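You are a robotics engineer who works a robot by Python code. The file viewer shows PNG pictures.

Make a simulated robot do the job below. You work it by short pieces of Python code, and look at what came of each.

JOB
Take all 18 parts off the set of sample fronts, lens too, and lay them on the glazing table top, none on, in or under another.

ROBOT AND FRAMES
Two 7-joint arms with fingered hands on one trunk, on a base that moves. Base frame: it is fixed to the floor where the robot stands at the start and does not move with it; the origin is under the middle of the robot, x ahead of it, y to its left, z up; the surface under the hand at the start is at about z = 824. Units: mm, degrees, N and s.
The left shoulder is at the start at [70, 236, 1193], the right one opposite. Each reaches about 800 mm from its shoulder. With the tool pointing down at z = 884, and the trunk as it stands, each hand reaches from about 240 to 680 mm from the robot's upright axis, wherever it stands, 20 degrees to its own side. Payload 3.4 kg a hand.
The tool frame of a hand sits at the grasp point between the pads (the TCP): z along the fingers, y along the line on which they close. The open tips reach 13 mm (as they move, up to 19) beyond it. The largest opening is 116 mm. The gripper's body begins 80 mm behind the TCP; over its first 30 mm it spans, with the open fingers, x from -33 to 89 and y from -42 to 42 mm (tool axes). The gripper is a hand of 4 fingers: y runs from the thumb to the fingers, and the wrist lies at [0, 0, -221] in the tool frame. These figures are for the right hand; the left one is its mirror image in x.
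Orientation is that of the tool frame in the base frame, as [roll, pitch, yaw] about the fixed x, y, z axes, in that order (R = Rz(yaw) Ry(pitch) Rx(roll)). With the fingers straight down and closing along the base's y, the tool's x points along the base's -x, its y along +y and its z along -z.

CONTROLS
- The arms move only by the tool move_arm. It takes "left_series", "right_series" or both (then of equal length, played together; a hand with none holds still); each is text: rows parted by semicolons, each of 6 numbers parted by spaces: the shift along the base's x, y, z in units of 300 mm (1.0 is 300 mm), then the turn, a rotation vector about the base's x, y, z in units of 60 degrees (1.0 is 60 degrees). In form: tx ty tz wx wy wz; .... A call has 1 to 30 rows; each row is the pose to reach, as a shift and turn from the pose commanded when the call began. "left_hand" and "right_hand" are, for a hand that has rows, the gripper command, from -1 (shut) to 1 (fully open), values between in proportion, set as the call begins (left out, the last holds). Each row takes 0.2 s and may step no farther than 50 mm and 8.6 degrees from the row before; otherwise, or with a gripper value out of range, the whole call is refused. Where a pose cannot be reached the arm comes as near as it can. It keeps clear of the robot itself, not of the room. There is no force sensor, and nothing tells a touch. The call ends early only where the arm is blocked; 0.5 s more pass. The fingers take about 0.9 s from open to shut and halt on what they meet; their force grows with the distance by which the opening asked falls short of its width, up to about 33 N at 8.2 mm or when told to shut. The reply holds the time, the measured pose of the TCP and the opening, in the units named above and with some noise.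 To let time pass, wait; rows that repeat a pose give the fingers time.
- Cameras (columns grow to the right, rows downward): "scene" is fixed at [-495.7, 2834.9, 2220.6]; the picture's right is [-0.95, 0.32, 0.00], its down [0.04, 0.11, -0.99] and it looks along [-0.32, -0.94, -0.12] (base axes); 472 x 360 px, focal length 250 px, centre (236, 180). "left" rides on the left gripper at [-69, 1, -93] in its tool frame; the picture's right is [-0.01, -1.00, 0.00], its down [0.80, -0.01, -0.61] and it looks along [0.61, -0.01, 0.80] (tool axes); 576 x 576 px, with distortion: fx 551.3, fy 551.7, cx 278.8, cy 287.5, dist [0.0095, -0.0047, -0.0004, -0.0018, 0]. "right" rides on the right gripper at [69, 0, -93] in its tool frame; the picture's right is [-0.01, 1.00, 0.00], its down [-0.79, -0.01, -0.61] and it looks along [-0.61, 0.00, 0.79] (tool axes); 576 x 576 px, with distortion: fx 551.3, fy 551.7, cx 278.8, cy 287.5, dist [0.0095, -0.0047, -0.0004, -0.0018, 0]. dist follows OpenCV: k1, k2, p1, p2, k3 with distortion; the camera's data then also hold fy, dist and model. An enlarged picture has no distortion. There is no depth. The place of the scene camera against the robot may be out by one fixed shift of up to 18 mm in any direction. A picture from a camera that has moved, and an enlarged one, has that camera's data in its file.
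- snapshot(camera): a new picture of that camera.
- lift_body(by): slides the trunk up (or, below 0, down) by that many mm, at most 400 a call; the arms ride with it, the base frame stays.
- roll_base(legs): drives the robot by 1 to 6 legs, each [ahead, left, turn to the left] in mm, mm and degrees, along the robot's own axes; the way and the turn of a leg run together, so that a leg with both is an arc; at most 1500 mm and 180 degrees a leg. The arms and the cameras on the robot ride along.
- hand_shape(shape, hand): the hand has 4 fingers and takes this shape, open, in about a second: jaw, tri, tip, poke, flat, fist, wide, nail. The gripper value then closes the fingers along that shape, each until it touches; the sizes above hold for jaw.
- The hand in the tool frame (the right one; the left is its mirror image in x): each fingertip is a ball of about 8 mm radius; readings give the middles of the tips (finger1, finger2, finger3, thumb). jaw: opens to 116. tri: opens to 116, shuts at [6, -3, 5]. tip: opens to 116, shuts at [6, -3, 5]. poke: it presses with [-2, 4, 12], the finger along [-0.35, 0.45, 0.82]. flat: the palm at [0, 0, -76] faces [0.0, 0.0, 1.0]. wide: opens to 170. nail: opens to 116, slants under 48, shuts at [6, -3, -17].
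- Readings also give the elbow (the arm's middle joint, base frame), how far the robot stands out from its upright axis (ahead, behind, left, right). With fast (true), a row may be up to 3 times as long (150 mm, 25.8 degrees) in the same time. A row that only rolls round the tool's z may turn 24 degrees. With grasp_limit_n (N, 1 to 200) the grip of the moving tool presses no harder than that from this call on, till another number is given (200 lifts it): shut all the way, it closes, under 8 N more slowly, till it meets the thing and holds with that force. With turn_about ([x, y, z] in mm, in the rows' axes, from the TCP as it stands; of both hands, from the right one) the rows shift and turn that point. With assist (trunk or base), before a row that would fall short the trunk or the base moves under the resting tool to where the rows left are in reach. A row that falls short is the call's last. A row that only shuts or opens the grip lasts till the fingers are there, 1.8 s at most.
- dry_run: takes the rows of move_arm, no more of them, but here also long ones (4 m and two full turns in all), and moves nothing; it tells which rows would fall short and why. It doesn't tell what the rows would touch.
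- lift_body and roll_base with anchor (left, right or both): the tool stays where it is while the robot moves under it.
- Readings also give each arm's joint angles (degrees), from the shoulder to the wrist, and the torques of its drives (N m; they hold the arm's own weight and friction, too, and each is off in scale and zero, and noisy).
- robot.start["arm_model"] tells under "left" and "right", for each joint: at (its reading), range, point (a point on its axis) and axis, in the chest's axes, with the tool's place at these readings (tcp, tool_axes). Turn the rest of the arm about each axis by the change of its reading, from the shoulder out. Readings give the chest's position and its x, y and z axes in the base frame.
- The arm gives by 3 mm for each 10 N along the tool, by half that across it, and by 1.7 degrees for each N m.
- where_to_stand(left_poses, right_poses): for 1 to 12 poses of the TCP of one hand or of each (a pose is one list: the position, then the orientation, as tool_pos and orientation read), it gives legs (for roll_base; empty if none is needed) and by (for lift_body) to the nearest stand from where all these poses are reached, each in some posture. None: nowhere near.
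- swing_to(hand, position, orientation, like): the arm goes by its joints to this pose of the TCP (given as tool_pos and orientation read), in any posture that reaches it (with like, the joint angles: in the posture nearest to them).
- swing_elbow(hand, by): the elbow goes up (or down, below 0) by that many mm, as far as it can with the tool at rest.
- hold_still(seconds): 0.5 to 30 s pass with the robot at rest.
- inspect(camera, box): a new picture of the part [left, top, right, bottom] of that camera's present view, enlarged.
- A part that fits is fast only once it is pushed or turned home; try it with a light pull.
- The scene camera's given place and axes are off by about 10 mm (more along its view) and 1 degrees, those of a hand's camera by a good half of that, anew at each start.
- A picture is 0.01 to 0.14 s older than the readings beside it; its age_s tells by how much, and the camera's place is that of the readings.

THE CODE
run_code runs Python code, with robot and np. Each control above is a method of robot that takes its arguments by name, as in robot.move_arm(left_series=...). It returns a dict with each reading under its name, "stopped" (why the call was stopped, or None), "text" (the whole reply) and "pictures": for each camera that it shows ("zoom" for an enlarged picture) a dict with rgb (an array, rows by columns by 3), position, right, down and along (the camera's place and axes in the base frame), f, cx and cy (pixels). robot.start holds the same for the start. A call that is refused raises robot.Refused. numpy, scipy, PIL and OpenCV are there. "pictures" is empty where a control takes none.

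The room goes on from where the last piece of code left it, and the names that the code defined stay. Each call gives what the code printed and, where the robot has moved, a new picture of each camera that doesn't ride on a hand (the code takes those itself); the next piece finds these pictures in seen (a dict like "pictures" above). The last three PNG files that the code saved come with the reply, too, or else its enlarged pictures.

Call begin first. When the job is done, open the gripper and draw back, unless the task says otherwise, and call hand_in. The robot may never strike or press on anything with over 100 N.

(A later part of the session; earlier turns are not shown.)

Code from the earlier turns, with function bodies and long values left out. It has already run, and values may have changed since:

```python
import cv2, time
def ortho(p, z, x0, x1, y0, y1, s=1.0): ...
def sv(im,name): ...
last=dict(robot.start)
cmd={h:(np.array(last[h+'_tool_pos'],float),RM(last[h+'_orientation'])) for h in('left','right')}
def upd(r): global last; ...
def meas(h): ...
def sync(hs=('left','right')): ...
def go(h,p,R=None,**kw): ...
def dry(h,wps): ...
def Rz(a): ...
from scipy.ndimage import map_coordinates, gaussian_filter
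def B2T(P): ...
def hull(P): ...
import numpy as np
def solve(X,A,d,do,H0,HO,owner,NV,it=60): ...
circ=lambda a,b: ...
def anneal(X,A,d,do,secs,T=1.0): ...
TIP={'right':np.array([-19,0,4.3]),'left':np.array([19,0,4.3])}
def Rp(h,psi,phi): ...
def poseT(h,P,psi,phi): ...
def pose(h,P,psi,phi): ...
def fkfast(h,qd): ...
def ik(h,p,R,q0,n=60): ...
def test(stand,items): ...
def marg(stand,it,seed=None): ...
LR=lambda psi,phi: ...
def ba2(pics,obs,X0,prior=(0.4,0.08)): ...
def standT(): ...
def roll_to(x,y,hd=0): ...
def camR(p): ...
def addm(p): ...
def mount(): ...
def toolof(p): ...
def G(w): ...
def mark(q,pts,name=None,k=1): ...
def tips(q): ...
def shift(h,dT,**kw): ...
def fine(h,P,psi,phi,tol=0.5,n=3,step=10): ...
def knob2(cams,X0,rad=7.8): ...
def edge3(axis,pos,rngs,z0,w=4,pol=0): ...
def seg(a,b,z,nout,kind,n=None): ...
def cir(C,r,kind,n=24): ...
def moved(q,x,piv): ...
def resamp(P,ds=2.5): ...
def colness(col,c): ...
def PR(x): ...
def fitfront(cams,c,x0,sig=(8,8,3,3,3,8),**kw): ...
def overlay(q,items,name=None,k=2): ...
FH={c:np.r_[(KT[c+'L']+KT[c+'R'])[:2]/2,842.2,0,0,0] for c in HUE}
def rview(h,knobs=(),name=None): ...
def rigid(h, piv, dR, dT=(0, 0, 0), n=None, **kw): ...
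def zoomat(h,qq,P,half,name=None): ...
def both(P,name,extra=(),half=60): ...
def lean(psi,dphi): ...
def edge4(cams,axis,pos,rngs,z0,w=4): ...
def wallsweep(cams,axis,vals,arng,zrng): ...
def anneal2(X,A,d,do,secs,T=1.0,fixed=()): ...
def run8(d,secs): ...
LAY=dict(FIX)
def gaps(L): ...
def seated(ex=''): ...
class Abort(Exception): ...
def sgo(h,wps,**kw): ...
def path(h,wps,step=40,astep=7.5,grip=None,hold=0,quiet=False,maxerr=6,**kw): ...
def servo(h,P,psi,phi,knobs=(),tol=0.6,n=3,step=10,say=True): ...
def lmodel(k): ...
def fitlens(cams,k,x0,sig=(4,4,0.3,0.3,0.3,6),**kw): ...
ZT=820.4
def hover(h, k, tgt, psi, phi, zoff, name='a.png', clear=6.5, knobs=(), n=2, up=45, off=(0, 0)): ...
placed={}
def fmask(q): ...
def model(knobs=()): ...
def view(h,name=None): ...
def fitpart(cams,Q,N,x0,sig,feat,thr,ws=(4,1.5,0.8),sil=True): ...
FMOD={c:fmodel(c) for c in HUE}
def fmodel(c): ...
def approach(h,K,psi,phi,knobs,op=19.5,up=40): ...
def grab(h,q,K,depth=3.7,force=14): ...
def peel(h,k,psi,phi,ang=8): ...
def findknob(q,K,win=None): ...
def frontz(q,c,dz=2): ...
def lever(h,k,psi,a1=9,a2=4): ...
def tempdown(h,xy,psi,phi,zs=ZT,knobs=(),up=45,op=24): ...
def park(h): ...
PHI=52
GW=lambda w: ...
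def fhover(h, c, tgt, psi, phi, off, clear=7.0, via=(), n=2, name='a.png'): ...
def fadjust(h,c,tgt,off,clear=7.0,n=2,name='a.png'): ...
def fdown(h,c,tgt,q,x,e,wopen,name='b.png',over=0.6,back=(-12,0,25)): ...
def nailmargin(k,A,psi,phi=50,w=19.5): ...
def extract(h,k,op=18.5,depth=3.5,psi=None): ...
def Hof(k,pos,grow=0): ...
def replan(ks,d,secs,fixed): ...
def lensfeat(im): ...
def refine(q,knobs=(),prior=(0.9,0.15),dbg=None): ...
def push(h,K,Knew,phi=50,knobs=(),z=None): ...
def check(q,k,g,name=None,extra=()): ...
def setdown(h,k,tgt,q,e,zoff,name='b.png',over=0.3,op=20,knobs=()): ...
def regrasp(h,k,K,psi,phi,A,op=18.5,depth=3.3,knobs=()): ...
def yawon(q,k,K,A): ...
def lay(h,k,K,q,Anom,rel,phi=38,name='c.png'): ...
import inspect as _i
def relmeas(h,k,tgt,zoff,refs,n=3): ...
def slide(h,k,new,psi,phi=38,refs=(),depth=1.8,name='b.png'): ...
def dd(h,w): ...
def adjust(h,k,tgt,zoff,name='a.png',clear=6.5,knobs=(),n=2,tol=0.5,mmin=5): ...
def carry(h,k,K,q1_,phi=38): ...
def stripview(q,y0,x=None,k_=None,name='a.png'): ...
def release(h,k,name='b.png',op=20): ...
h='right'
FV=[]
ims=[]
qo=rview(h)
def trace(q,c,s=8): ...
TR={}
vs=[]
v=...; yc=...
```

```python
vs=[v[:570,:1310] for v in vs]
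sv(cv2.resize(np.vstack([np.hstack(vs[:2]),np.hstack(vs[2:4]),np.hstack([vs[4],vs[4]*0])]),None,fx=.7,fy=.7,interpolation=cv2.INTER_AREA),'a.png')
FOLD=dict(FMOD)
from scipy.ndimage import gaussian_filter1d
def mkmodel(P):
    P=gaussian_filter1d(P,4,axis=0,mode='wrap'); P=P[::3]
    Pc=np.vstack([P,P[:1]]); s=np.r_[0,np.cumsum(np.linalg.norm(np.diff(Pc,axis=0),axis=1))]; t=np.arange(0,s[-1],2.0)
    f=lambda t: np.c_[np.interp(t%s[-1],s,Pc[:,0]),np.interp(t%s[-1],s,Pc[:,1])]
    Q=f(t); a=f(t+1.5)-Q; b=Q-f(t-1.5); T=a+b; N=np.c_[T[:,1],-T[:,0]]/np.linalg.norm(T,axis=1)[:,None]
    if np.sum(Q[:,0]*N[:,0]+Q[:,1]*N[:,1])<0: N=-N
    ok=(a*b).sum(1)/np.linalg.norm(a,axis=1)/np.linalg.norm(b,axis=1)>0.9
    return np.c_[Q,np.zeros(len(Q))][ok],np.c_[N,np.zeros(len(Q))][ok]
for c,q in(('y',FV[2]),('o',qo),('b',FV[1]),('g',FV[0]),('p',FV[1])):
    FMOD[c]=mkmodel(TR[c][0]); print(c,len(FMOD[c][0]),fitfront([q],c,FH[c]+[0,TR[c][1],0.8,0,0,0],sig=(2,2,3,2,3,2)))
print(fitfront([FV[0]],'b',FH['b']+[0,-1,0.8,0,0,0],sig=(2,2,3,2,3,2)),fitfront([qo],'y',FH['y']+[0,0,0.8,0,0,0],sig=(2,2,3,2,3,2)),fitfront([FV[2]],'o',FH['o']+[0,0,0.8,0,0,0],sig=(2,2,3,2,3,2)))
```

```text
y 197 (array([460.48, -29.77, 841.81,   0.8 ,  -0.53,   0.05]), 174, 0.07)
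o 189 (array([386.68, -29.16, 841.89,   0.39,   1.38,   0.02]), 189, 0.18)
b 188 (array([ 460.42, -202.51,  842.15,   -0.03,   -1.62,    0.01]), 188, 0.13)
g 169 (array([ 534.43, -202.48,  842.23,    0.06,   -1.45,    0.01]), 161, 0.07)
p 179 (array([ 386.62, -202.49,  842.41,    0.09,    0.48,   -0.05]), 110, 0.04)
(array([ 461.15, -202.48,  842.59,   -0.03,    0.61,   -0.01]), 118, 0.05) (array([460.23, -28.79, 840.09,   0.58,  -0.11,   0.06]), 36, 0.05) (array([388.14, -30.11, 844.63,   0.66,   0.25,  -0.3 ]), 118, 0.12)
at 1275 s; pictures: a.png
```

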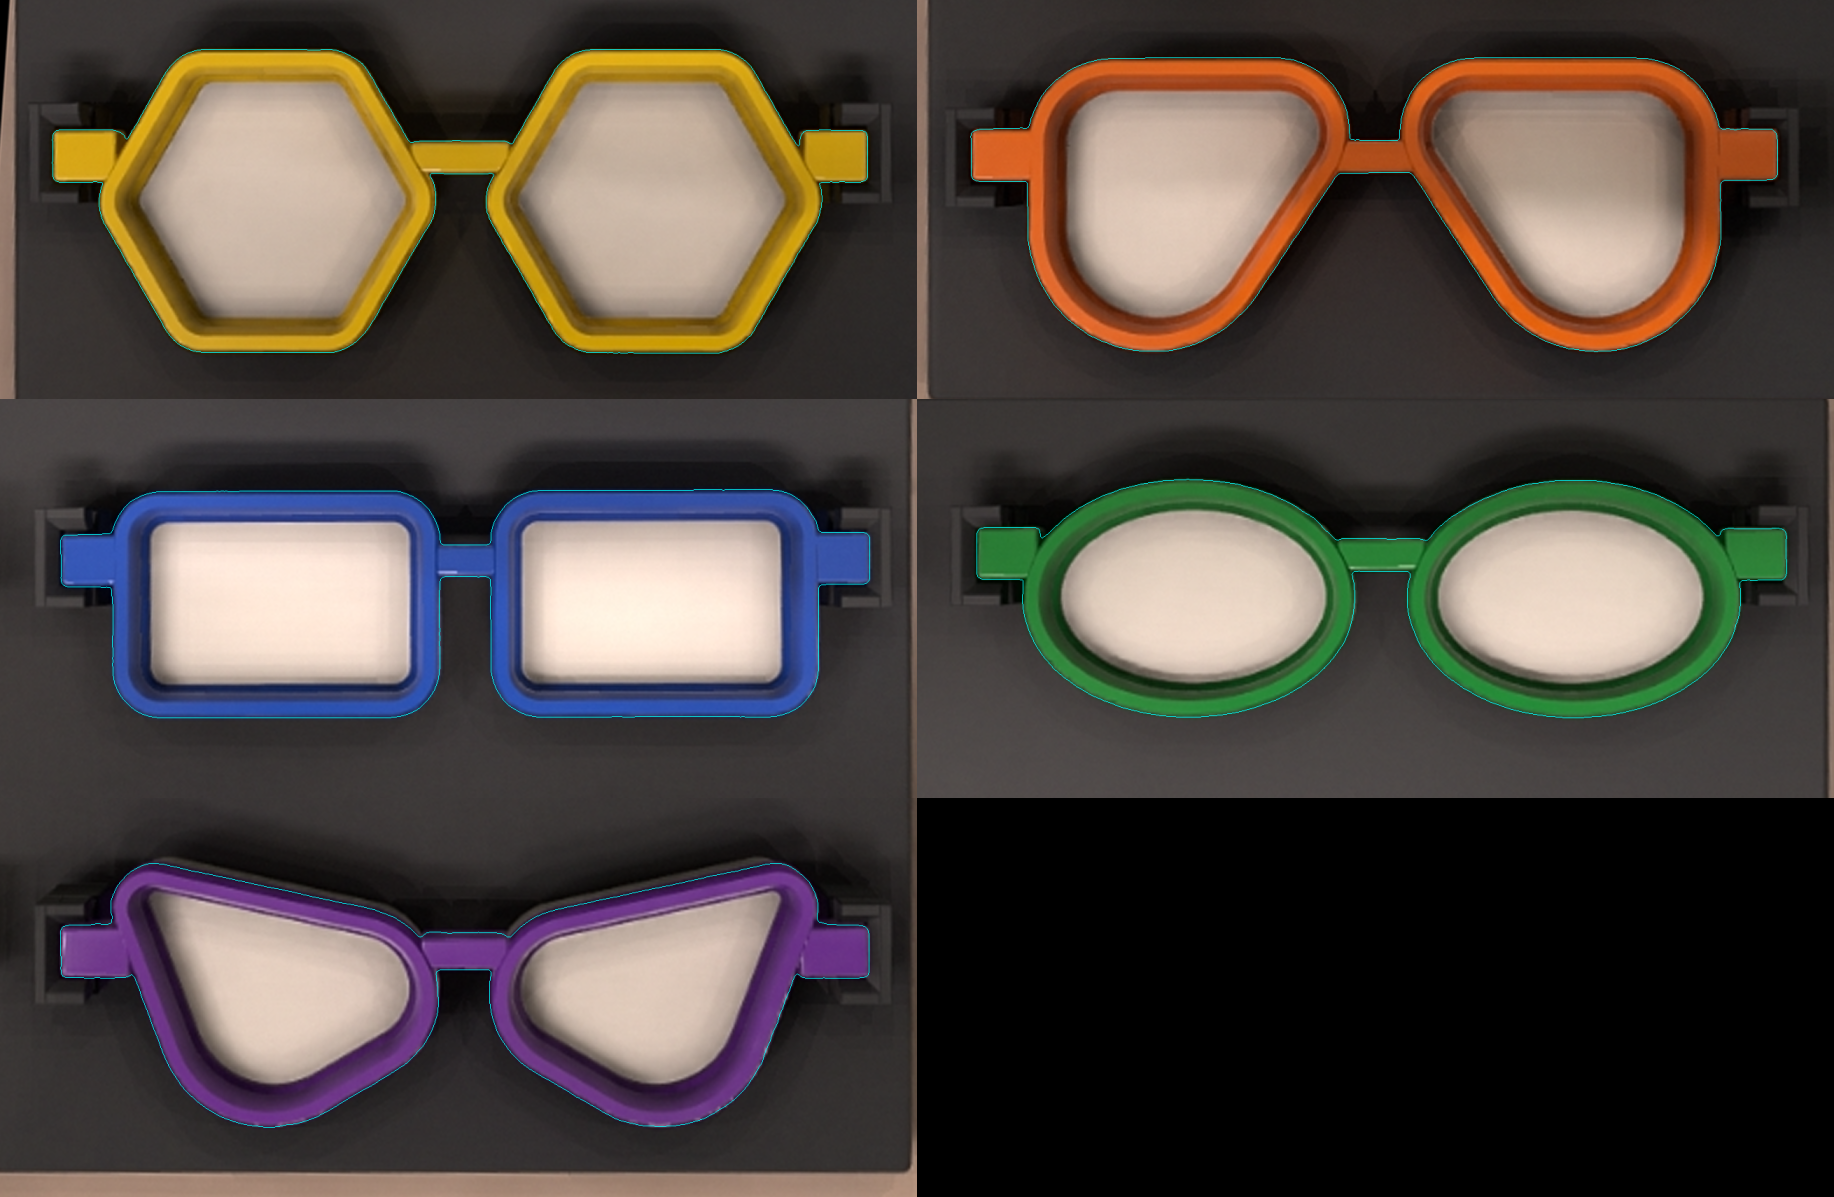

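```python
for c in TR:
    P=TR[c][0]*(144.6/np.ptp(TR[c][0][:,1])); Q,N=mkmodel(P); FMOD[c]=(Q-0.15*N,N)
def wtip(q):
    t=np.array([v for v in q['tips'] if v[0]*TIP['right'][0]>0]); return q['tT']+t@q['RT'].T
def fapproach(c,wo,fx=-9.0,z=841.3):
    h='right'; P=FH[c][:3]+[fx,0,0]; P[2]=858
    sgo(h,[pose(h,P+[0,0,30],0,PHI)],grip=GW(wo),quiet=True); sgo(h,[pose(h,P,0,PHI)],step=12,quiet=True)
    q=servo(h,P,0,PHI,(),n=2); x=fitfront([q],c,FH[c],sig=(1.5,1.5,1,0.5,0.5,1)); print('front',x)
    e=np.array([x[0][0]+fx,x[0][1],z])-q['pinch']
    if x[1]<40 or np.linalg.norm(e[:2])>3: overlay(q,[(fmodel(c)[0],x[0])],'a.png'); raise Abort('front')
    shift(h,[e[0],e[1],e[2]+7],step=3,hold=1); q=rview(h); x=fitfront([q],c,x[0],sig=(1.5,1.5,1,0.5,0.5,1)); e=np.array([x[0][0]+fx,x[0][1],z])-q['pinch']
    shift(h,e*[.7,.7,1],step=2,hold=1); q=rview(h); x=fitfront([q],c,x[0],sig=(1.5,1.5,1,0.5,0.5,1))
    print('pinch',q['pinch'],q['fit'][:2],'front',x,'tips rel',wtip(q)-x[0][:3]); return q,x[0]
c='y'
q,x=fapproach(c,131); overlay(q,[(fmodel(c)[0],x)],'a.png',k=1.5);
```

```text
servo right pinch [451.5  -29.48 856.26] err [ 0.07 -0.08  1.74] 0.44 its 2 fit 0 0 [0. 0. 0.]
front (array([460.71, -29.5 , 841.91,  -0.17,  -0.23,  -0.17]), 124, 0.07)
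pinch [450.54 -31.22 842.07] (0, 0) front (array([459.38, -30.59, 842.31,  -0.14,  -0.74,  -0.  ]), 127, 0.08) tips rel [[-12.4  -73.71   3.08]
 [-12.04  73.29   1.75]]
at 1283 s; pictures: scene, a.png
```

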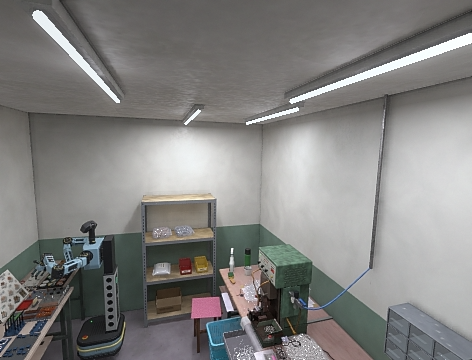

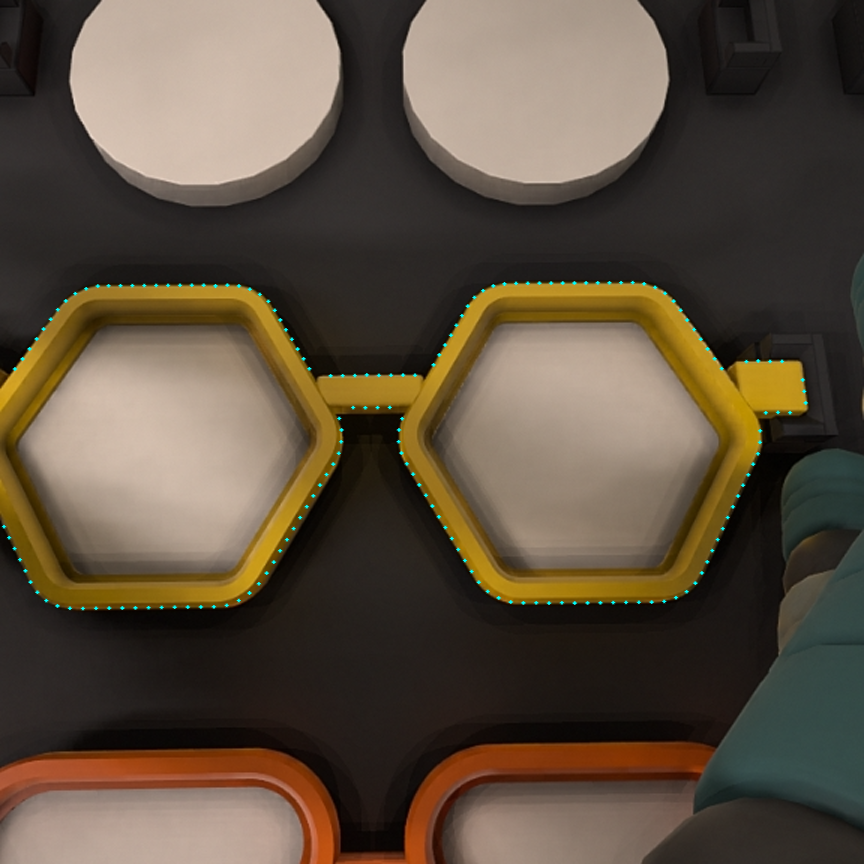

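```python
def fstate(c,g,say=''):
    q=rview('right'); x=fitfront([q],c,g,sig=(2,2,3,2,4,2)); print(say,'front',x,'off',Rz(-x[0][5])@(x[0][:3]-q['pinch']),'tips rel',((wtip(q)-x[0][:3])@Rz(x[0][5])).tolist().__repr__()[:0],np.round((wtip(q)-x[0][:3])@Rz(x[0][5]),1).tolist()); return q,x[0]
def fgrip(c,x,wc,dz=0,force=6):
    h='right'
    if dz: shift(h,[0,0,dz],step=2)
    go(h,cmd[h][0],grip=GW(wc),grasp_limit_n=force,hold=1,quiet=True); qa,xa=fstate(c,x,'closed')
    shift(h,[0,0,3],step=1.5,hold=1); qb,xb=fstate(c,xa+[0,0,2,0,0,0],'up3')
    sv(np.hstack([overlay(qa,[(fmodel(c)[0],xa)],k=1.5),overlay(qb,[(fmodel(c)[0],xb)],k=1.5)]),'a.png'); return qb,xb
q,x=fgrip(c,x,113,dz=-1.0)
```

```text
closed front (array([459.59, -30.03, 842.14,   0.  ,  -1.12,  -0.  ]), 117, 0.06) off [9.68 0.64 1.27] tips rel  [[-9.6, -67.5, -0.8], [-9.6, 66.8, -0.9]]
up3 front (array([460.26, -30.48, 845.36,  -0.18,   2.87,  -0.11]), 101, 0.08) off [10.43  0.61  0.07] tips rel  [[-10.1, -66.5, 0.4], [-11.0, 65.6, -1.1]]
at 1287 s; pictures: scene, a.png
```

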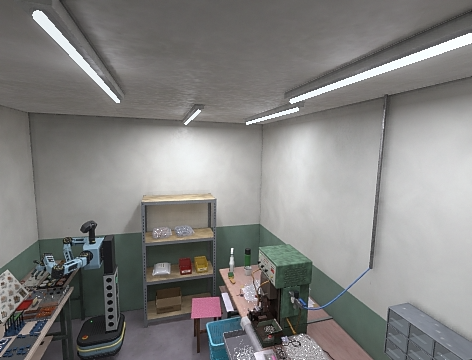

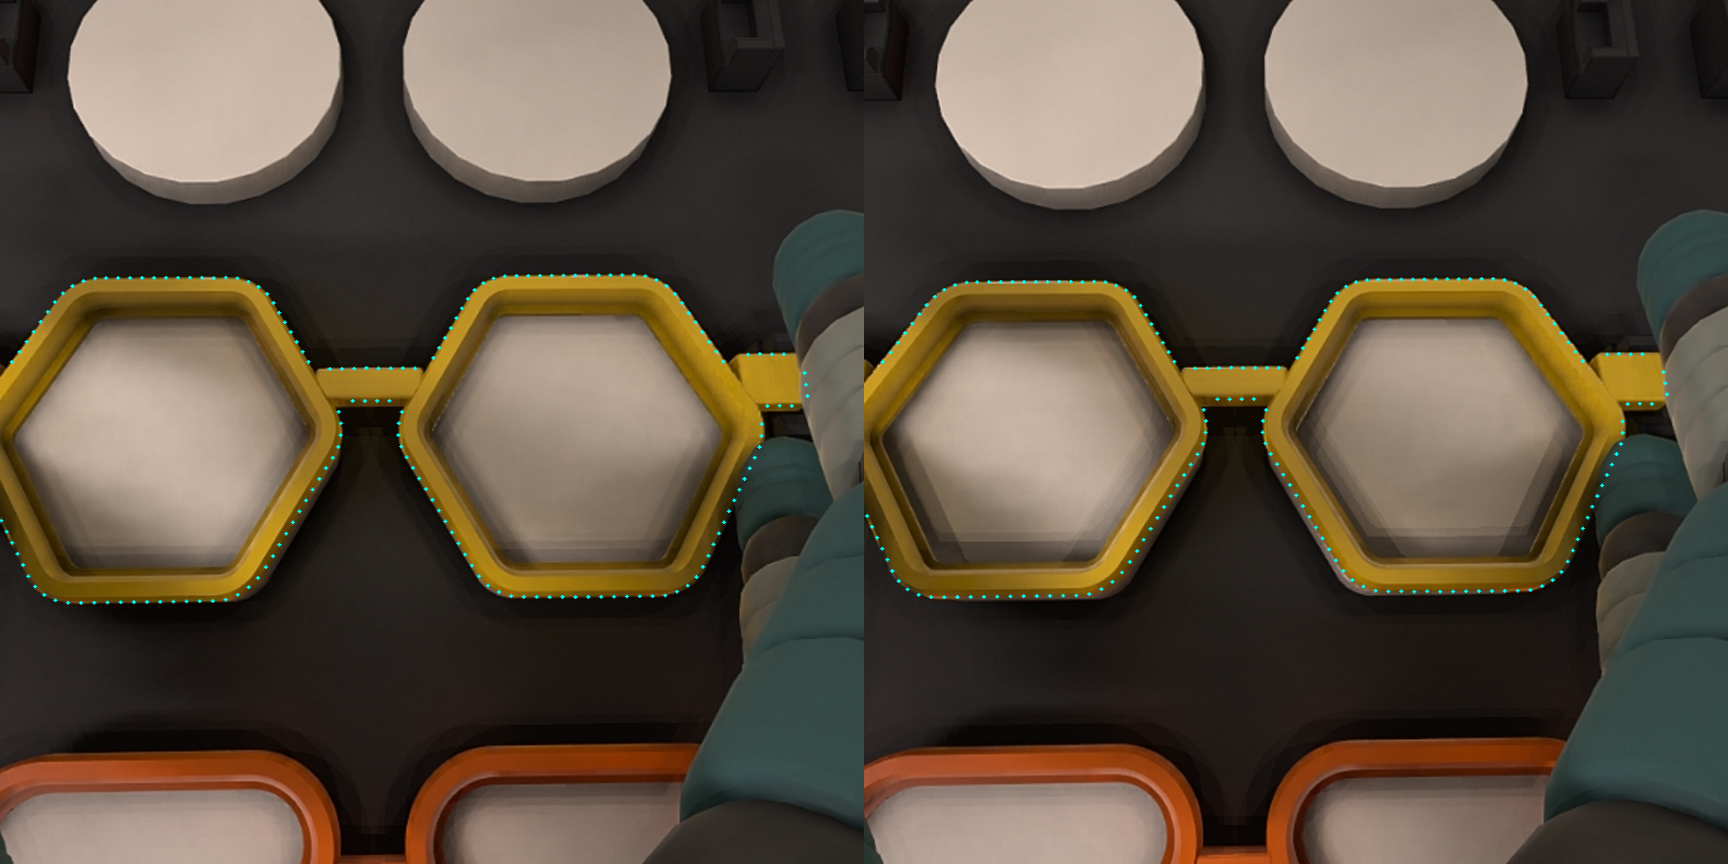

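```python
shift(h,[0,0,5],step=1.5,hold=1); qa,xa=fstate(c,x+[0,0,5,0,0,0],'up8')
upd(robot.hold_still(seconds=2)); q,x=fstate(c,xa,'later')
sv(np.hstack([overlay(qa,[(fmodel(c)[0],xa)],k=1.5),overlay(q,[(fmodel(c)[0],x)],k=1.5)]),'a.png')
```

```text
up8 front (array([462.66, -29.57, 850.17,  -0.22,   4.6 ,  -0.02]), 102, 0.09) off [11.02  0.67  0.09] tips rel  [[-10.7, -66.6, 0.4], [-11.7, 65.5, -1.1]]
later front (array([463.1 , -29.39, 850.01,  -0.39,   4.66,  -0.16]), 101, 0.07) off [11.48  0.88  0.03] tips rel  [[-11.8, -65.8, 1.1], [-11.8, 63.5, 0.4]]
at 1292 s; pictures: scene, a.png
```

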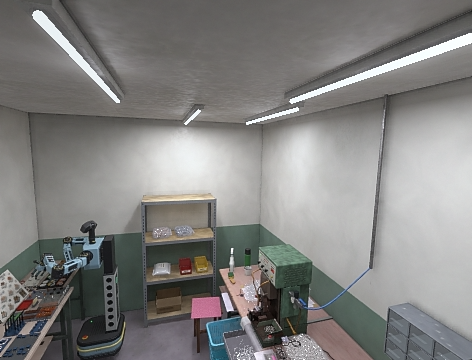

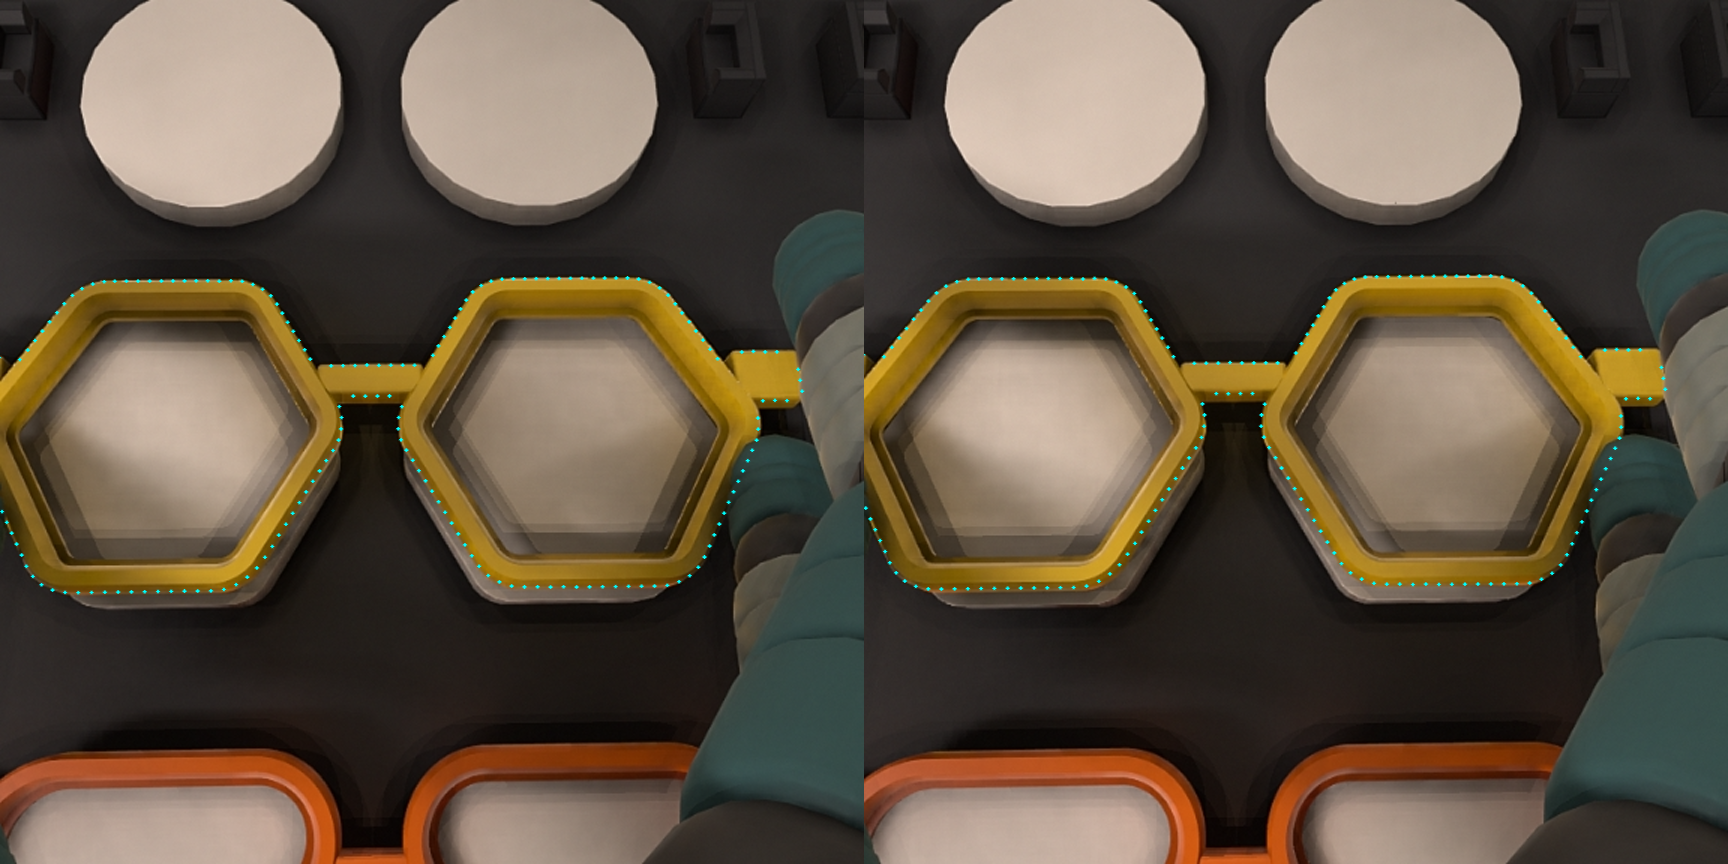

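```python
LAY['y']=(772.4,-257.0,0); LAY['o']=(773.0,-407.4,0); LAY['p']=(770.5,-557.8,0)
def fadjust(h,c,tgt,off,clear=7.0,n=2,name='a.png',pitch=0):
    R=Rz(tgt[2]); off=np.array(off,float)
    for i in range(n+1):
        q=rview(h); x,m,r_=fitfront([q],c,np.r_[q['pinch']+R@off,0,pitch,tgt[2]],sig=(2.5,2.5,1.5,1.5,4,2))
        e=np.array([tgt[0]-x[0],tgt[1]-x[1],ZT+4.2+clear-x[2]]); dy=tgt[2]-x[5]
        print('front',x,m,r_,'pinch',q['pinch'],'fit',q['fit'][0],round(q['fit'][1],2),'err',e,round(dy,2))
        if m<25 or np.linalg.norm(e)>7 or abs(dy)>5: overlay(q,[(fmodel(c)[0],x)],name); raise Abort('front fit')
        off=R.T@(x[:3]-q['pinch']); pitch=x[4]
        if (np.linalg.norm(e[:2])<0.8 and abs(dy)<0.6) or i==n: break
        rigid(h,TIP[h]+q['RT'].T@(R@off),Rz(dy if abs(dy)>0.3 else 0),[e[0]*.8,e[1]*.8,e[2]*.8 if abs(e[2])>1.5 else 0])
    overlay(q,[(fmodel(c)[0],x)],name,k=1.5); print(last[h+'_elbow'],last['stands out'],'tips rel',np.round((wtip(q)-x[:3])@R,1).tolist()); return q,x,e
off=np.array([12.8,0.8,0.2]); t=LAY[c]; P=np.array([t[0],t[1],ZT+4.2+7.5])-off
path(h,[pose(h,[452,-30,860],0,PHI)],step=5,grip=GW(104),grasp_limit_n=5.5,quiet=True)
sgo(h,[pose(h,[P[0]-6,P[1],858],0,55),pose(h,P+[-2,0,12],0,55)],step=20,quiet=True); path(h,[pose(h,P-[1.5,0,0],0,55)],step=4,hold=1,quiet=True)
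q,x,e=fadjust(h,c,t,off,7.5,n=1,pitch=2)
```

```text
front [ 772.   -256.61  831.92   -0.23    5.87    0.22] 89 0.08 pinch [ 758.61 -257.26  832.71] fit 14 0.21 err [ 0.4  -0.39  0.18] -0.22
[334.4, -405.6, 1128.8] [763.0, 263.0, 538.0, 428.0] tips rel [[-13.3, -64.8, 1.7], [-13.6, 63.4, -0.1]]
at 1299 s; pictures: scene, a.png
```

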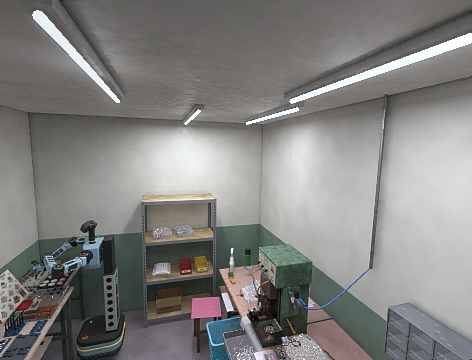

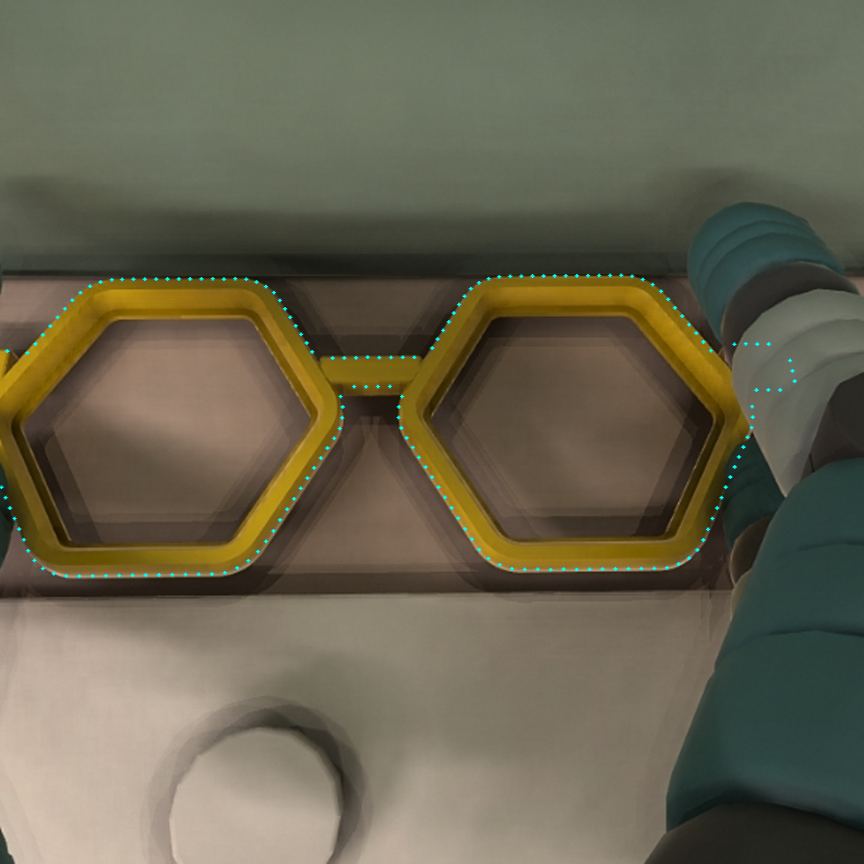

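```python
def fdown2(c,tgt,q,x,e,w1,w2,name='b.png',back=(-14,0,30),extra=0.3):
    h='right'; tz=wtip(q)[:,2].mean()-8; fz=x[2]-4.2-27*abs(np.sin(np.radians(x[4]))); dz=ZT-min(tz,fz+1.0)-extra; print('tips bottom',tz,'front low',fz,'dz',dz)
    shift(h,[e[0]*.6,e[1]*.6,dz],step=1.5,hold=1); q0=rview(h); x1=fitfront([q0],c,x+[0,0,dz,0,-1,0],sig=(2,2,2,1.5,4,2)); print('down',q0['pinch'],x1)
    go(h,cmd[h][0],grip=GW(w1),hold=1,quiet=True); go(h,cmd[h][0],grip=GW(w2),hold=1,quiet=True)
    shift(h,[0,0,12],step=3); shift(h,Rz(tgt[2])@np.array(back,float),step=12); q=rview(h)
    x2,m,r_=fitfront([q],c,np.r_[x[:2],ZT+4.2,0,0,x[5]],sig=(3,3,2,1.5,3,2)); print('placed',c,x2,m,r_,'target',tgt,q['fit'][:2]); placed[c]=(x2[0],x2[1],x2[5])
    sv(np.hstack([overlay(q0,[],k=1.5),overlay(q,[(fmodel(c)[0],x2)],k=1.5)]),name); return q
q=fdown2(c,t,q,x,e,118,126)
```

```text
tips bottom 824.7400554346154 front low 824.9606303321148 dz -4.640055434615465
down [ 758.74 -257.5   828.75] (array([ 772.19, -256.86,  828.17,   -0.11,    4.55,    0.21]), 88, 0.09)
placed y [ 773.05 -257.18  824.69   -0.04   -0.84    0.25] 126 0.08 target (772.4, -257.0, 0) (49, 0.17773732912206758)
at 1305 s; pictures: scene, b.png
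```

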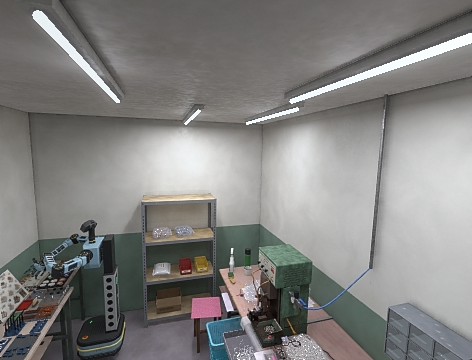

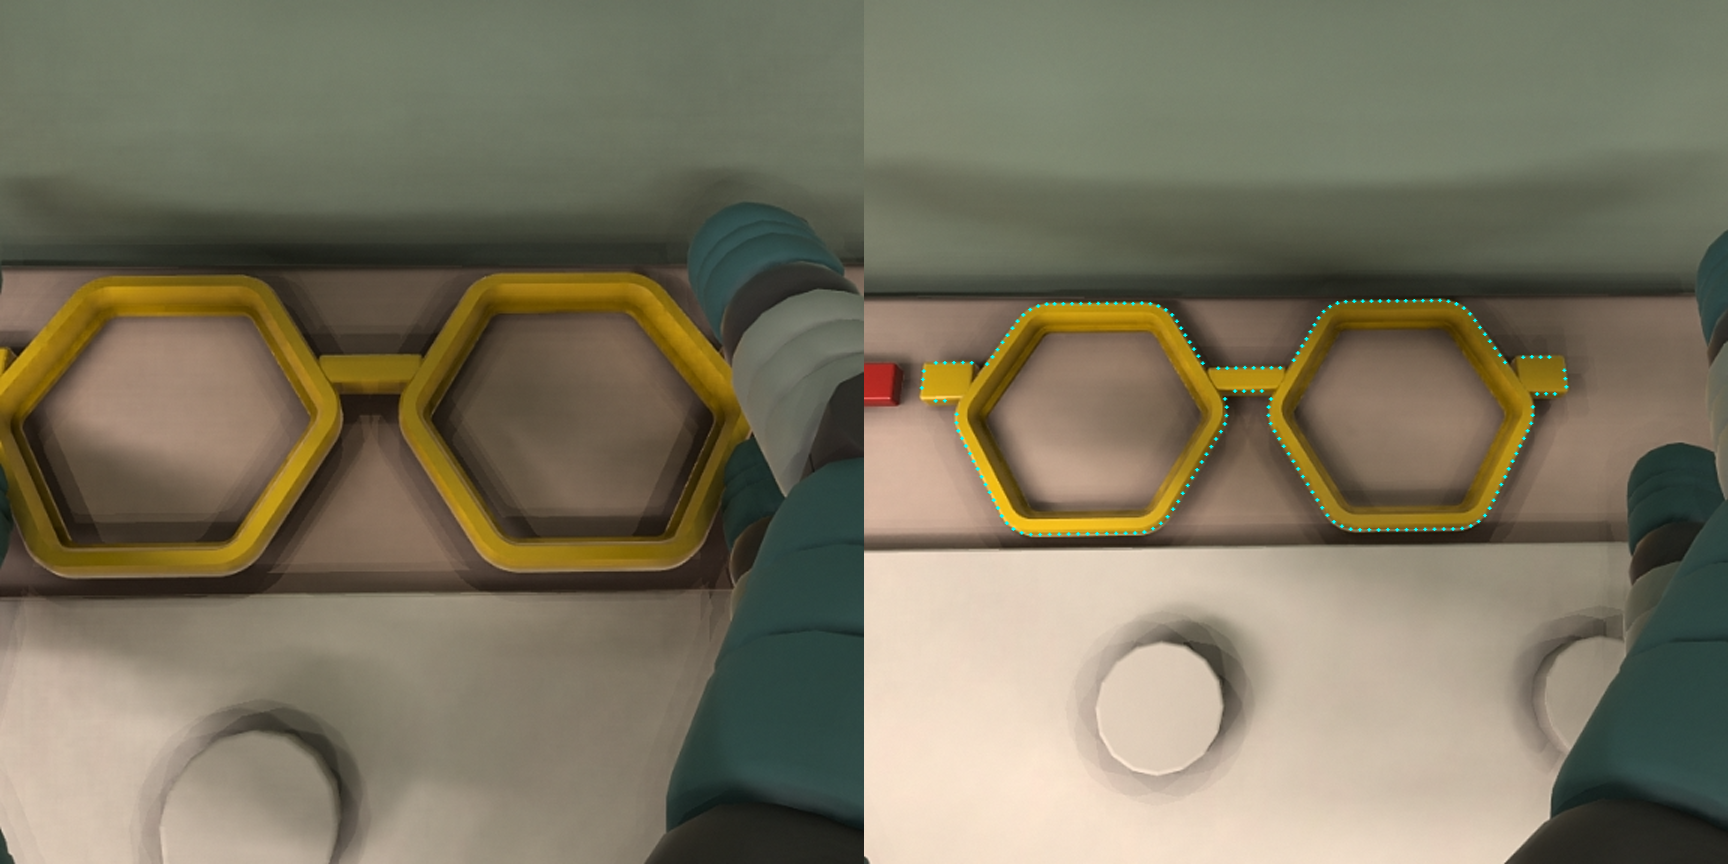

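```python
sgo(h,[pose(h,[700,-300,920],0,45)],quiet=True); r=upd(robot.hand_shape(shape='jaw',hand='right')); sync(); print(r['right_fingertips'])
print(dd(h,[pose(h,[680,-500,930],-15,35)]))
sgo(h,[pose(h,[680,-500,930],-15,35)],grip=1,quiet=True); q=rview(h); print(q['fit'][:2],q['position'],last['stands out'],last['chest position']); qc=q
ln=lambda a,b,n=50: np.linspace(a,b,n)
E=np.vstack([ln([570,-631.8,ZT],[803,-631.8,ZT]),ln([803,-631.8,ZT],[803,-400,ZT])]); W=ln([570,-642,ZT],[807,-642,ZT],25)
overlay(q,[(E,np.zeros(6)),(W,np.zeros(6))]+[(fmodel(c_)[0],np.array([*LAY[c_][:2],ZT+4.2,0,0,LAY[c_][2]])) for c_ in 'opbg'],'a.png',k=2);
```

```text
[[19.7, 66.0, 3.7], [-18.7, 66.0, 5.2], [-18.5, -67.1, 5.0], [17.7, -66.5, 4.2]]
every row is in reach
(119, 0.1821388446559846) [ 694.43 -510.59 1062.9 ] [708.0, 263.0, 537.0, 548.0] [32.0, -39.7, 1155.1]
at 1310 s; pictures: scene, a.png
```

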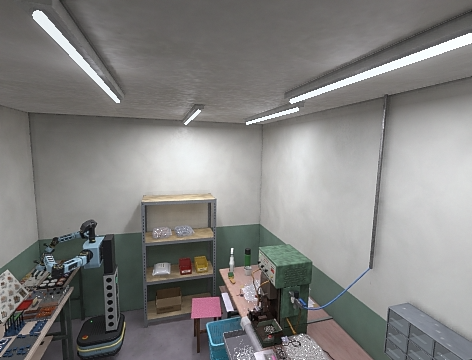

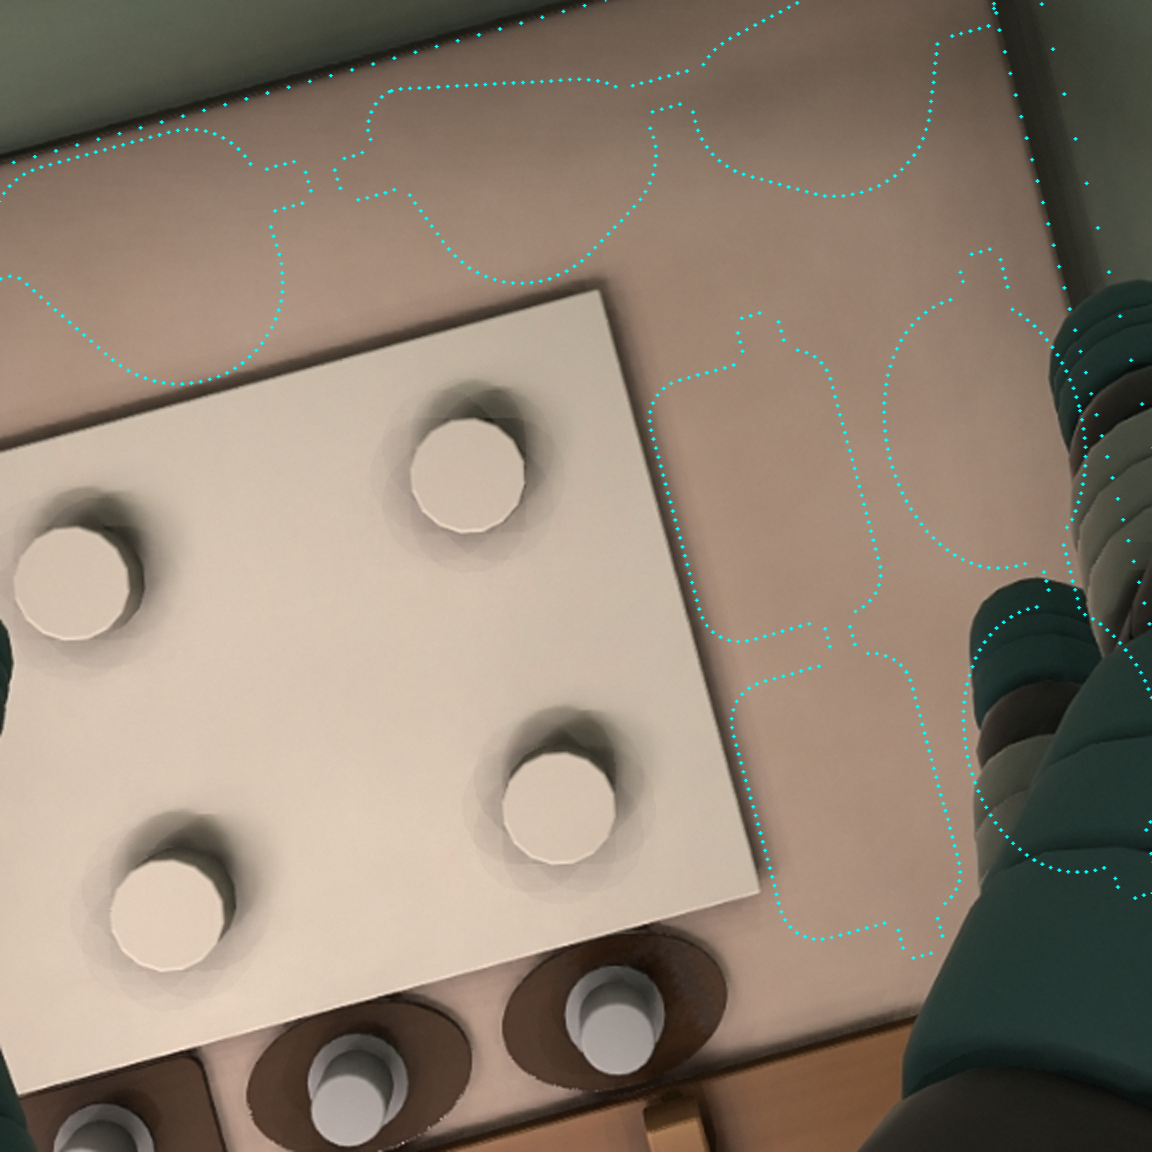

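```python
sgo('left',[pose('left',[480,170,1090],-20,40)],quiet=True)
sgo(h,[pose(h,[520,-230,900],0,40)],quiet=True)
r=upd(robot.lift_body(by=80)); sync(); print(r['stopped'],last['chest position'],B2T(meas(h)[0]))
c='p'; P=FH[c][:3]+[-11,0,0]
print(dd(h,[pose(h,[365,-200,915],0,30),pose(h,P+[0,0,40],0,PHI),pose(h,P,0,PHI)]))
sgo(h,[pose(h,[362,-200,915],0,30)],quiet=True); qp=rview(h); print(qp['fit'][:2],qp['position'],last['right_joint angles'],last['right_elbow'],last['stands out'])
P,yc,v=trace(qp,'p'); TR['p']=(P,yc); Q,N=mkmodel(P*(144.6/np.ptp(P[:,1]))); FMOD['p']=(Q-0.15*N,N); sv(v,'a.png'); print(fitfront([qp],c,FH[c],sig=(2,2,3,2,3,2)))
```

```text
None [31.7, -36.8, 1235.1] [ 530.71 -229.09  993.8 ]
right hand would fall short: row 1, 2, 3 (row 1: joint 4 at its end (1 is at the shoulder); short by 51.0 mm and 3.0 degrees; another posture of the arm reaches the last pose; with assist the robot lo
Traceback (most recent call last):
  File "code146", line 6, in <module>
    sgo(h,[pose(h,[362,-200,915],0,30)],quiet=True); qp=rview(h); print(qp['fit'][:2],qp['position'],last['right_joint angles'],last['right_elbow'],last['stands out'])
    ~~~^^^^^^^^^^^^^^^^^^^^^^^^^^^^^^^^^^^^^^^^^^^^
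  File "code56", line 6, in sgo
    if not t.startswith('every row'): raise Abort('NOT MOVED: '+t.split('\n')[0])
                                      ^^^^^^^^^^^^^^^^^^^^^^^^^^^^^^^^^^^^^^^^^^^
Abort: NOT MOVED: right hand would fall short: row 1 (row 1: joint 4 at its end (1 is at the shoulder); short by 55.0 mm and 4.0 degrees; the last pose is in reach with the trunk moved by 50.0 mm; with assist the robot looks for a place from which the rows are in reach)
at 1315 s; pictures: scene
```

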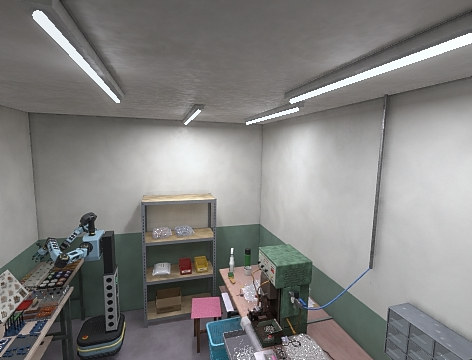

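```python
P=FH['p'][:3]+[-11,0,0]
print(dry(h,[pose(h,[480,-202,900],0,PHI),pose(h,P+[0,0,35],0,PHI),pose(h,P,0,PHI)])[:400])
its={'p up':(h,P+[0,0,35],0,PHI),'p':(h,P,0,PHI),'pl':(h,[759,-558,828],0,54),'b up':(h,FH['b'][:3]+[-11,0,35],0,PHI),'g up':(h,FH['g'][:3]+[-11,0,35],0,PHI),'bl':(h,[656,-546,828],-90,54),'gl':(h,[656,-594,828],-90,54)}
for s in[(33,-35,1235,0),(33,-35,1280,0),(-40,-35,1200,0),(-40,-35,1150,0),(33,-50,1100,0),(33,-50,1050,0),(33,-75,1150,12),(33,-90,1150,20),(33,-90,1100,20),(-60,-90,1180,20)]:
    print(s,{n:round(float(marg(s,it)[0])) for n,it in its.items()})
print(last['chest position'],last['right_joint angles'])
```

```text
right hand would fall short: row 1, 2, 3 (row 1: joint 3, 5 at its end (1 is at the shoulder); short by 19.0 mm and 3.0 degrees; another posture of the arm reaches the last pose; with assist the robot looks for a place from which the rows are in reach)
right fingertips at the last pose, as now bent (base frame): [[388.0, -286.0, 872.0], [364.0, -285.0, 842.0], [371.0, -153.0, 843.0], [393.0, -154.
(33, -35, 1235, 0) {'p up': -67, 'p': -79, 'pl': -96, 'b up': -66, 'g up': -53, 'bl': -41, 'gl': -52}
(33, -35, 1280, 0) {'p up': -80, 'p': -83, 'pl': -138, 'b up': -41, 'g up': -68, 'bl': -61, 'gl': -64}
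(-40, -35, 1200, 0) {'p up': -62, 'p': -66, 'pl': -171, 'b up': -34, 'g up': -4, 'bl': -80, 'gl': -90}
(-40, -35, 1150, 0) {'p up': -30, 'p': -55, 'pl': -136, 'b up': 1, 'g up': 7, 'bl': -67, 'gl': -77}
(33, -50, 1100, 0) {'p up': -169, 'p': -122, 'pl': 26, 'b up': -37, 'g up': 10, 'bl': 22, 'gl': -6}
(33, -50, 1050, 0) {'p up': -205, 'p': -187, 'pl': 35, 'b up': -53, 'g up': 9, 'bl': 28, 'gl': 19}
(33, -75, 1150, 12) {'p up': -144, 'p': -97, 'pl': -4, 'b up': -65, 'g up': -10, 'bl': 28, 'gl': 34}
(33, -90, 1150, 20) {'p up': -162, 'p': -115, 'pl': 61, 'b up': -110, 'g up': -24, 'bl': 25, 'gl': 30}
(33, -90, 1100, 20) {'p up': -267, 'p': -186, 'pl': 60, 'b up': -164, 'g up': -38, 'bl': 19, 'gl': 24}
(-60, -90, 1180, 20) {'p up': -70, 'p': -31, 'pl': -60, 'b up': -40, 'g up': -8, 'bl': -34, 'gl': -44}
[31.7, -36.8, 1235.1] [107.5, 57.2, -123.1, 130.1, -138.0, 62.6, -1.0]
at 1315 s; pictures: scene
```

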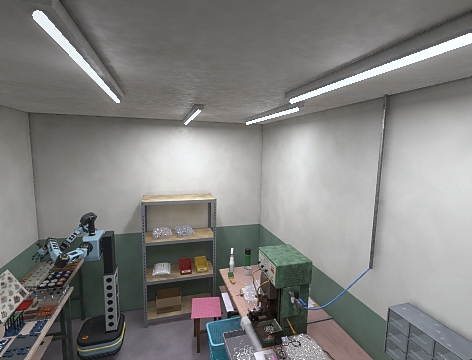

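```python
seed=np.array([100,45,-105,100,-100,70,0.])
def its_for(ph):
    return {'p up':(h,FH['p'][:3]+[-11,0,30],0,ph),'p':(h,FH['p'][:3]+[-11,0,0],0,ph),'b up':(h,FH['b'][:3]+[-11,0,30],0,ph),'g up':(h,FH['g'][:3]+[-11,0,30],0,ph),'o up':(h,FH['o'][:3]+[-11,0,30],0,ph),'mid':(h,[560,-330,870],0,ph),'ol':(h,[762,-407,828],0,ph),'pl':(h,[759,-558,828],0,ph),'bl':(h,[656,-546,828],-90,ph),'gl':(h,[656,-594,828],-90,ph)}
for ph in(40,52):
    print('lean',ph)
    for s in[(33,-35,1150,0),(-20,-35,1150,-20),(-30,-35,1150,-25),(-60,-35,1150,-10),(-90,-35,1150,0),(33,-90,1150,20),(33,-100,1130,24)]:
        print(s,{n:round(float(marg(s,it,seed)[0])) for n,it in its_for(ph).items()})
```

```text
lean 40
(33, -35, 1150, 0) {'p up': -93, 'p': -59, 'b up': 3, 'g up': 19, 'o up': 14, 'mid': 27, 'ol': 32, 'pl': -59, 'bl': -14, 'gl': -28}
(-20, -35, 1150, -20) {'p up': 17, 'p': 16, 'b up': 27, 'g up': 34, 'o up': 15, 'mid': 43, 'ol': -183, 'pl': -229, 'bl': -133, 'gl': -147}
(-30, -35, 1150, -25) {'p up': 24, 'p': 19, 'b up': 30, 'g up': 31, 'o up': 11, 'mid': 40, 'ol': -224, 'pl': -267, 'bl': -161, 'gl': -175}
(-60, -35, 1150, -10) {'p up': 16, 'p': 15, 'b up': 26, 'g up': 33, 'o up': 25, 'mid': 42, 'ol': -181, 'pl': -221, 'bl': -132, 'gl': -147}
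(-90, -35, 1150, 0) {'p up': 13, 'p': 13, 'b up': 25, 'g up': 31, 'o up': 33, 'mid': 41, 'ol': -165, 'pl': -212, 'bl': -126, 'gl': -142}
(33, -90, 1150, 20) {'p up': -192, 'p': -137, 'b up': -78, 'g up': 4, 'o up': 11, 'mid': 9, 'ol': 48, 'pl': 49, 'bl': 30, 'gl': 35}
(33, -100, 1130, 24) {'p up': -306, 'p': -187, 'b up': -118, 'g up': 0, 'o up': 9, 'mid': 5, 'ol': 48, 'pl': 57, 'bl': 27, 'gl': 32}
lean 52
(33, -35, 1150, 0) {'p up': -110, 'p': -66, 'b up': -33, 'g up': 0, 'o up': 13, 'mid': 5, 'ol': 48, 'pl': -32, 'bl': -12, 'gl': -23}
(-20, -35, 1150, -20) {'p up': 1, 'p': -17, 'b up': 6, 'g up': 12, 'o up': 11, 'mid': 19, 'ol': -149, 'pl': -230, 'bl': -129, 'gl': -140}
(-30, -35, 1150, -25) {'p up': 3, 'p': -8, 'b up': 9, 'g up': 15, 'o up': 8, 'mid': 24, 'ol': -191, 'pl': -205, 'bl': -156, 'gl': -168}
(-60, -35, 1150, -10) {'p up': -2, 'p': -22, 'b up': 6, 'g up': 12, 'o up': 20, 'mid': 19, 'ol': -156, 'pl': -158, 'bl': -128, 'gl': -140}
(-90, -35, 1150, 0) {'p up': -12, 'p': -34, 'b up': 4, 'g up': 10, 'o up': 23, 'mid': 18, 'ol': -111, 'pl': -207, 'bl': -121, 'gl': -134}
(33, -90, 1150, 20) {'p up': -154, 'p': -115, 'b up': -104, 'g up': -29, 'o up': 12, 'mid': -30, 'ol': 19, 'pl': 60, 'bl': 26, 'gl': 31}
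(33, -100, 1130, 24) {'p up': -181, 'p': -142, 'b up': -145, 'g up': -36, 'o up': 9, 'mid': -15, 'ol': 19, 'pl': 57, 'bl': 22, 'gl': 27}
at 1315 s; pictures: none, as the robot has not moved
```

```python
PHI=40
r=upd(robot.lift_body(by=-85)); sync(); print(r['stopped'],last['chest position'],B2T(meas(h)[0]))
sgo(h,[pose(h,[480,-120,910],0,40)],quiet=True)
r=upd(robot.hand_shape(shape='wide',hand='right')); sync()
c='o'
q,x=fapproach(c,134,fx=-9.2,z=842.0); overlay(q,[(fmodel(c)[0],x)],'a.png',k=1.5); print(last['right_joint angles'])
```

```text
None [32.8, -37.8, 1148.0] [ 532.24 -227.51  910.4 ]
servo right pinch [377.14 -29.84 858.27] err [ 0.26  0.26 -0.27] 0.34 its 1 fit 53 0.14 [-0.05  0.   -0.79]
front (array([386.71, -30.57, 842.23,   0.11,  -0.02,   0.09]), 142, 0.07)
pinch [376.76 -29.47 842.82] (48, 0.2272206953828604) front (array([386.48, -29.45, 840.83,   0.18,  -0.07,   0.02]), 127, 0.07) tips rel [[-12.88 -75.11   5.93]
 [-12.83  74.99   6.1 ]]
[94.0, 6.4, -115.6, 128.6, -135.5, 92.9, 39.8]
at 1326 s; pictures: scene, a.png
```

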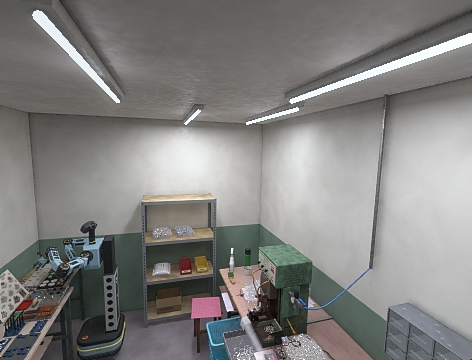

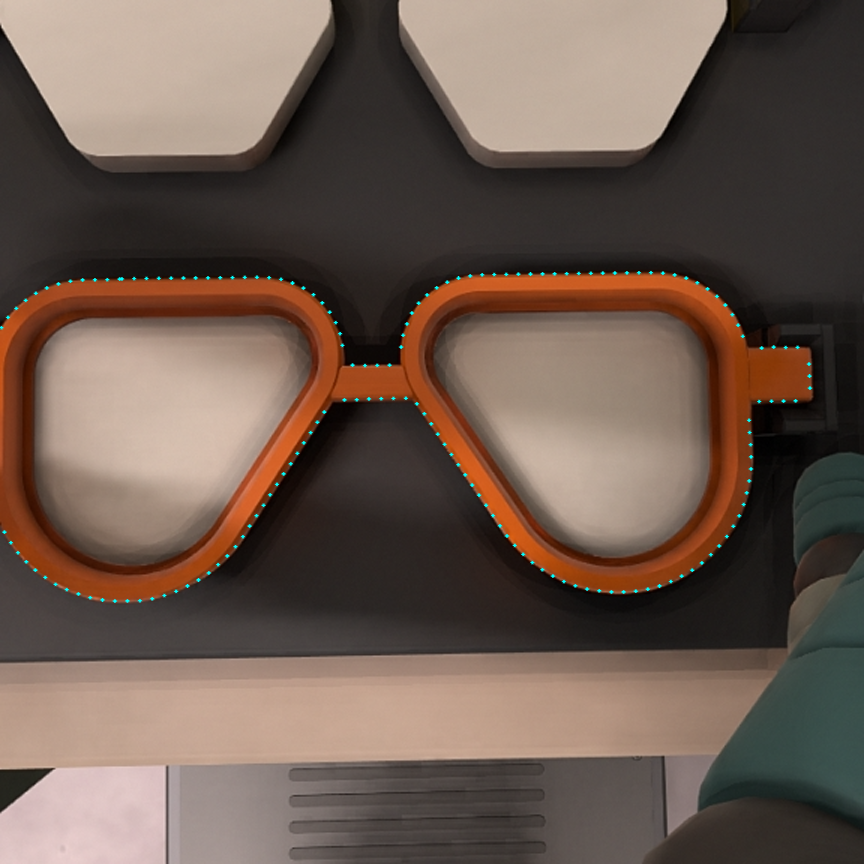

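```python
shift(h,[1.0,0,-2.8],step=1.5,hold=1); q,x=fstate(c,x,'ready')
q,x=fgrip(c,x,110,force=7)
```

```text
ready front (array([386.37, -31.22, 840.64,  -0.  ,  -0.49,   0.02]), 125, 0.08) off [8.54 0.2  0.88] tips rel  [[-11.7, -75.3, 3.1], [-11.7, 74.8, 3.1]]
closed front (array([386.48, -30.  , 841.04,   0.26,  -0.59,   0.01]), 114, 0.07) off [9.21 0.38 0.66] tips rel  [[-10.0, -67.0, 0.9], [-9.6, 66.9, 0.2]]
up3 front (array([386.8 , -29.22, 842.82,   0.11,   3.38,  -0.03]), 110, 0.05) off [10.29 -0.32 -0.83] tips rel  [[-10.9, -66.3, 2.4], [-10.3, 65.9, 0.8]]
at 1331 s; pictures: scene, a.png
```

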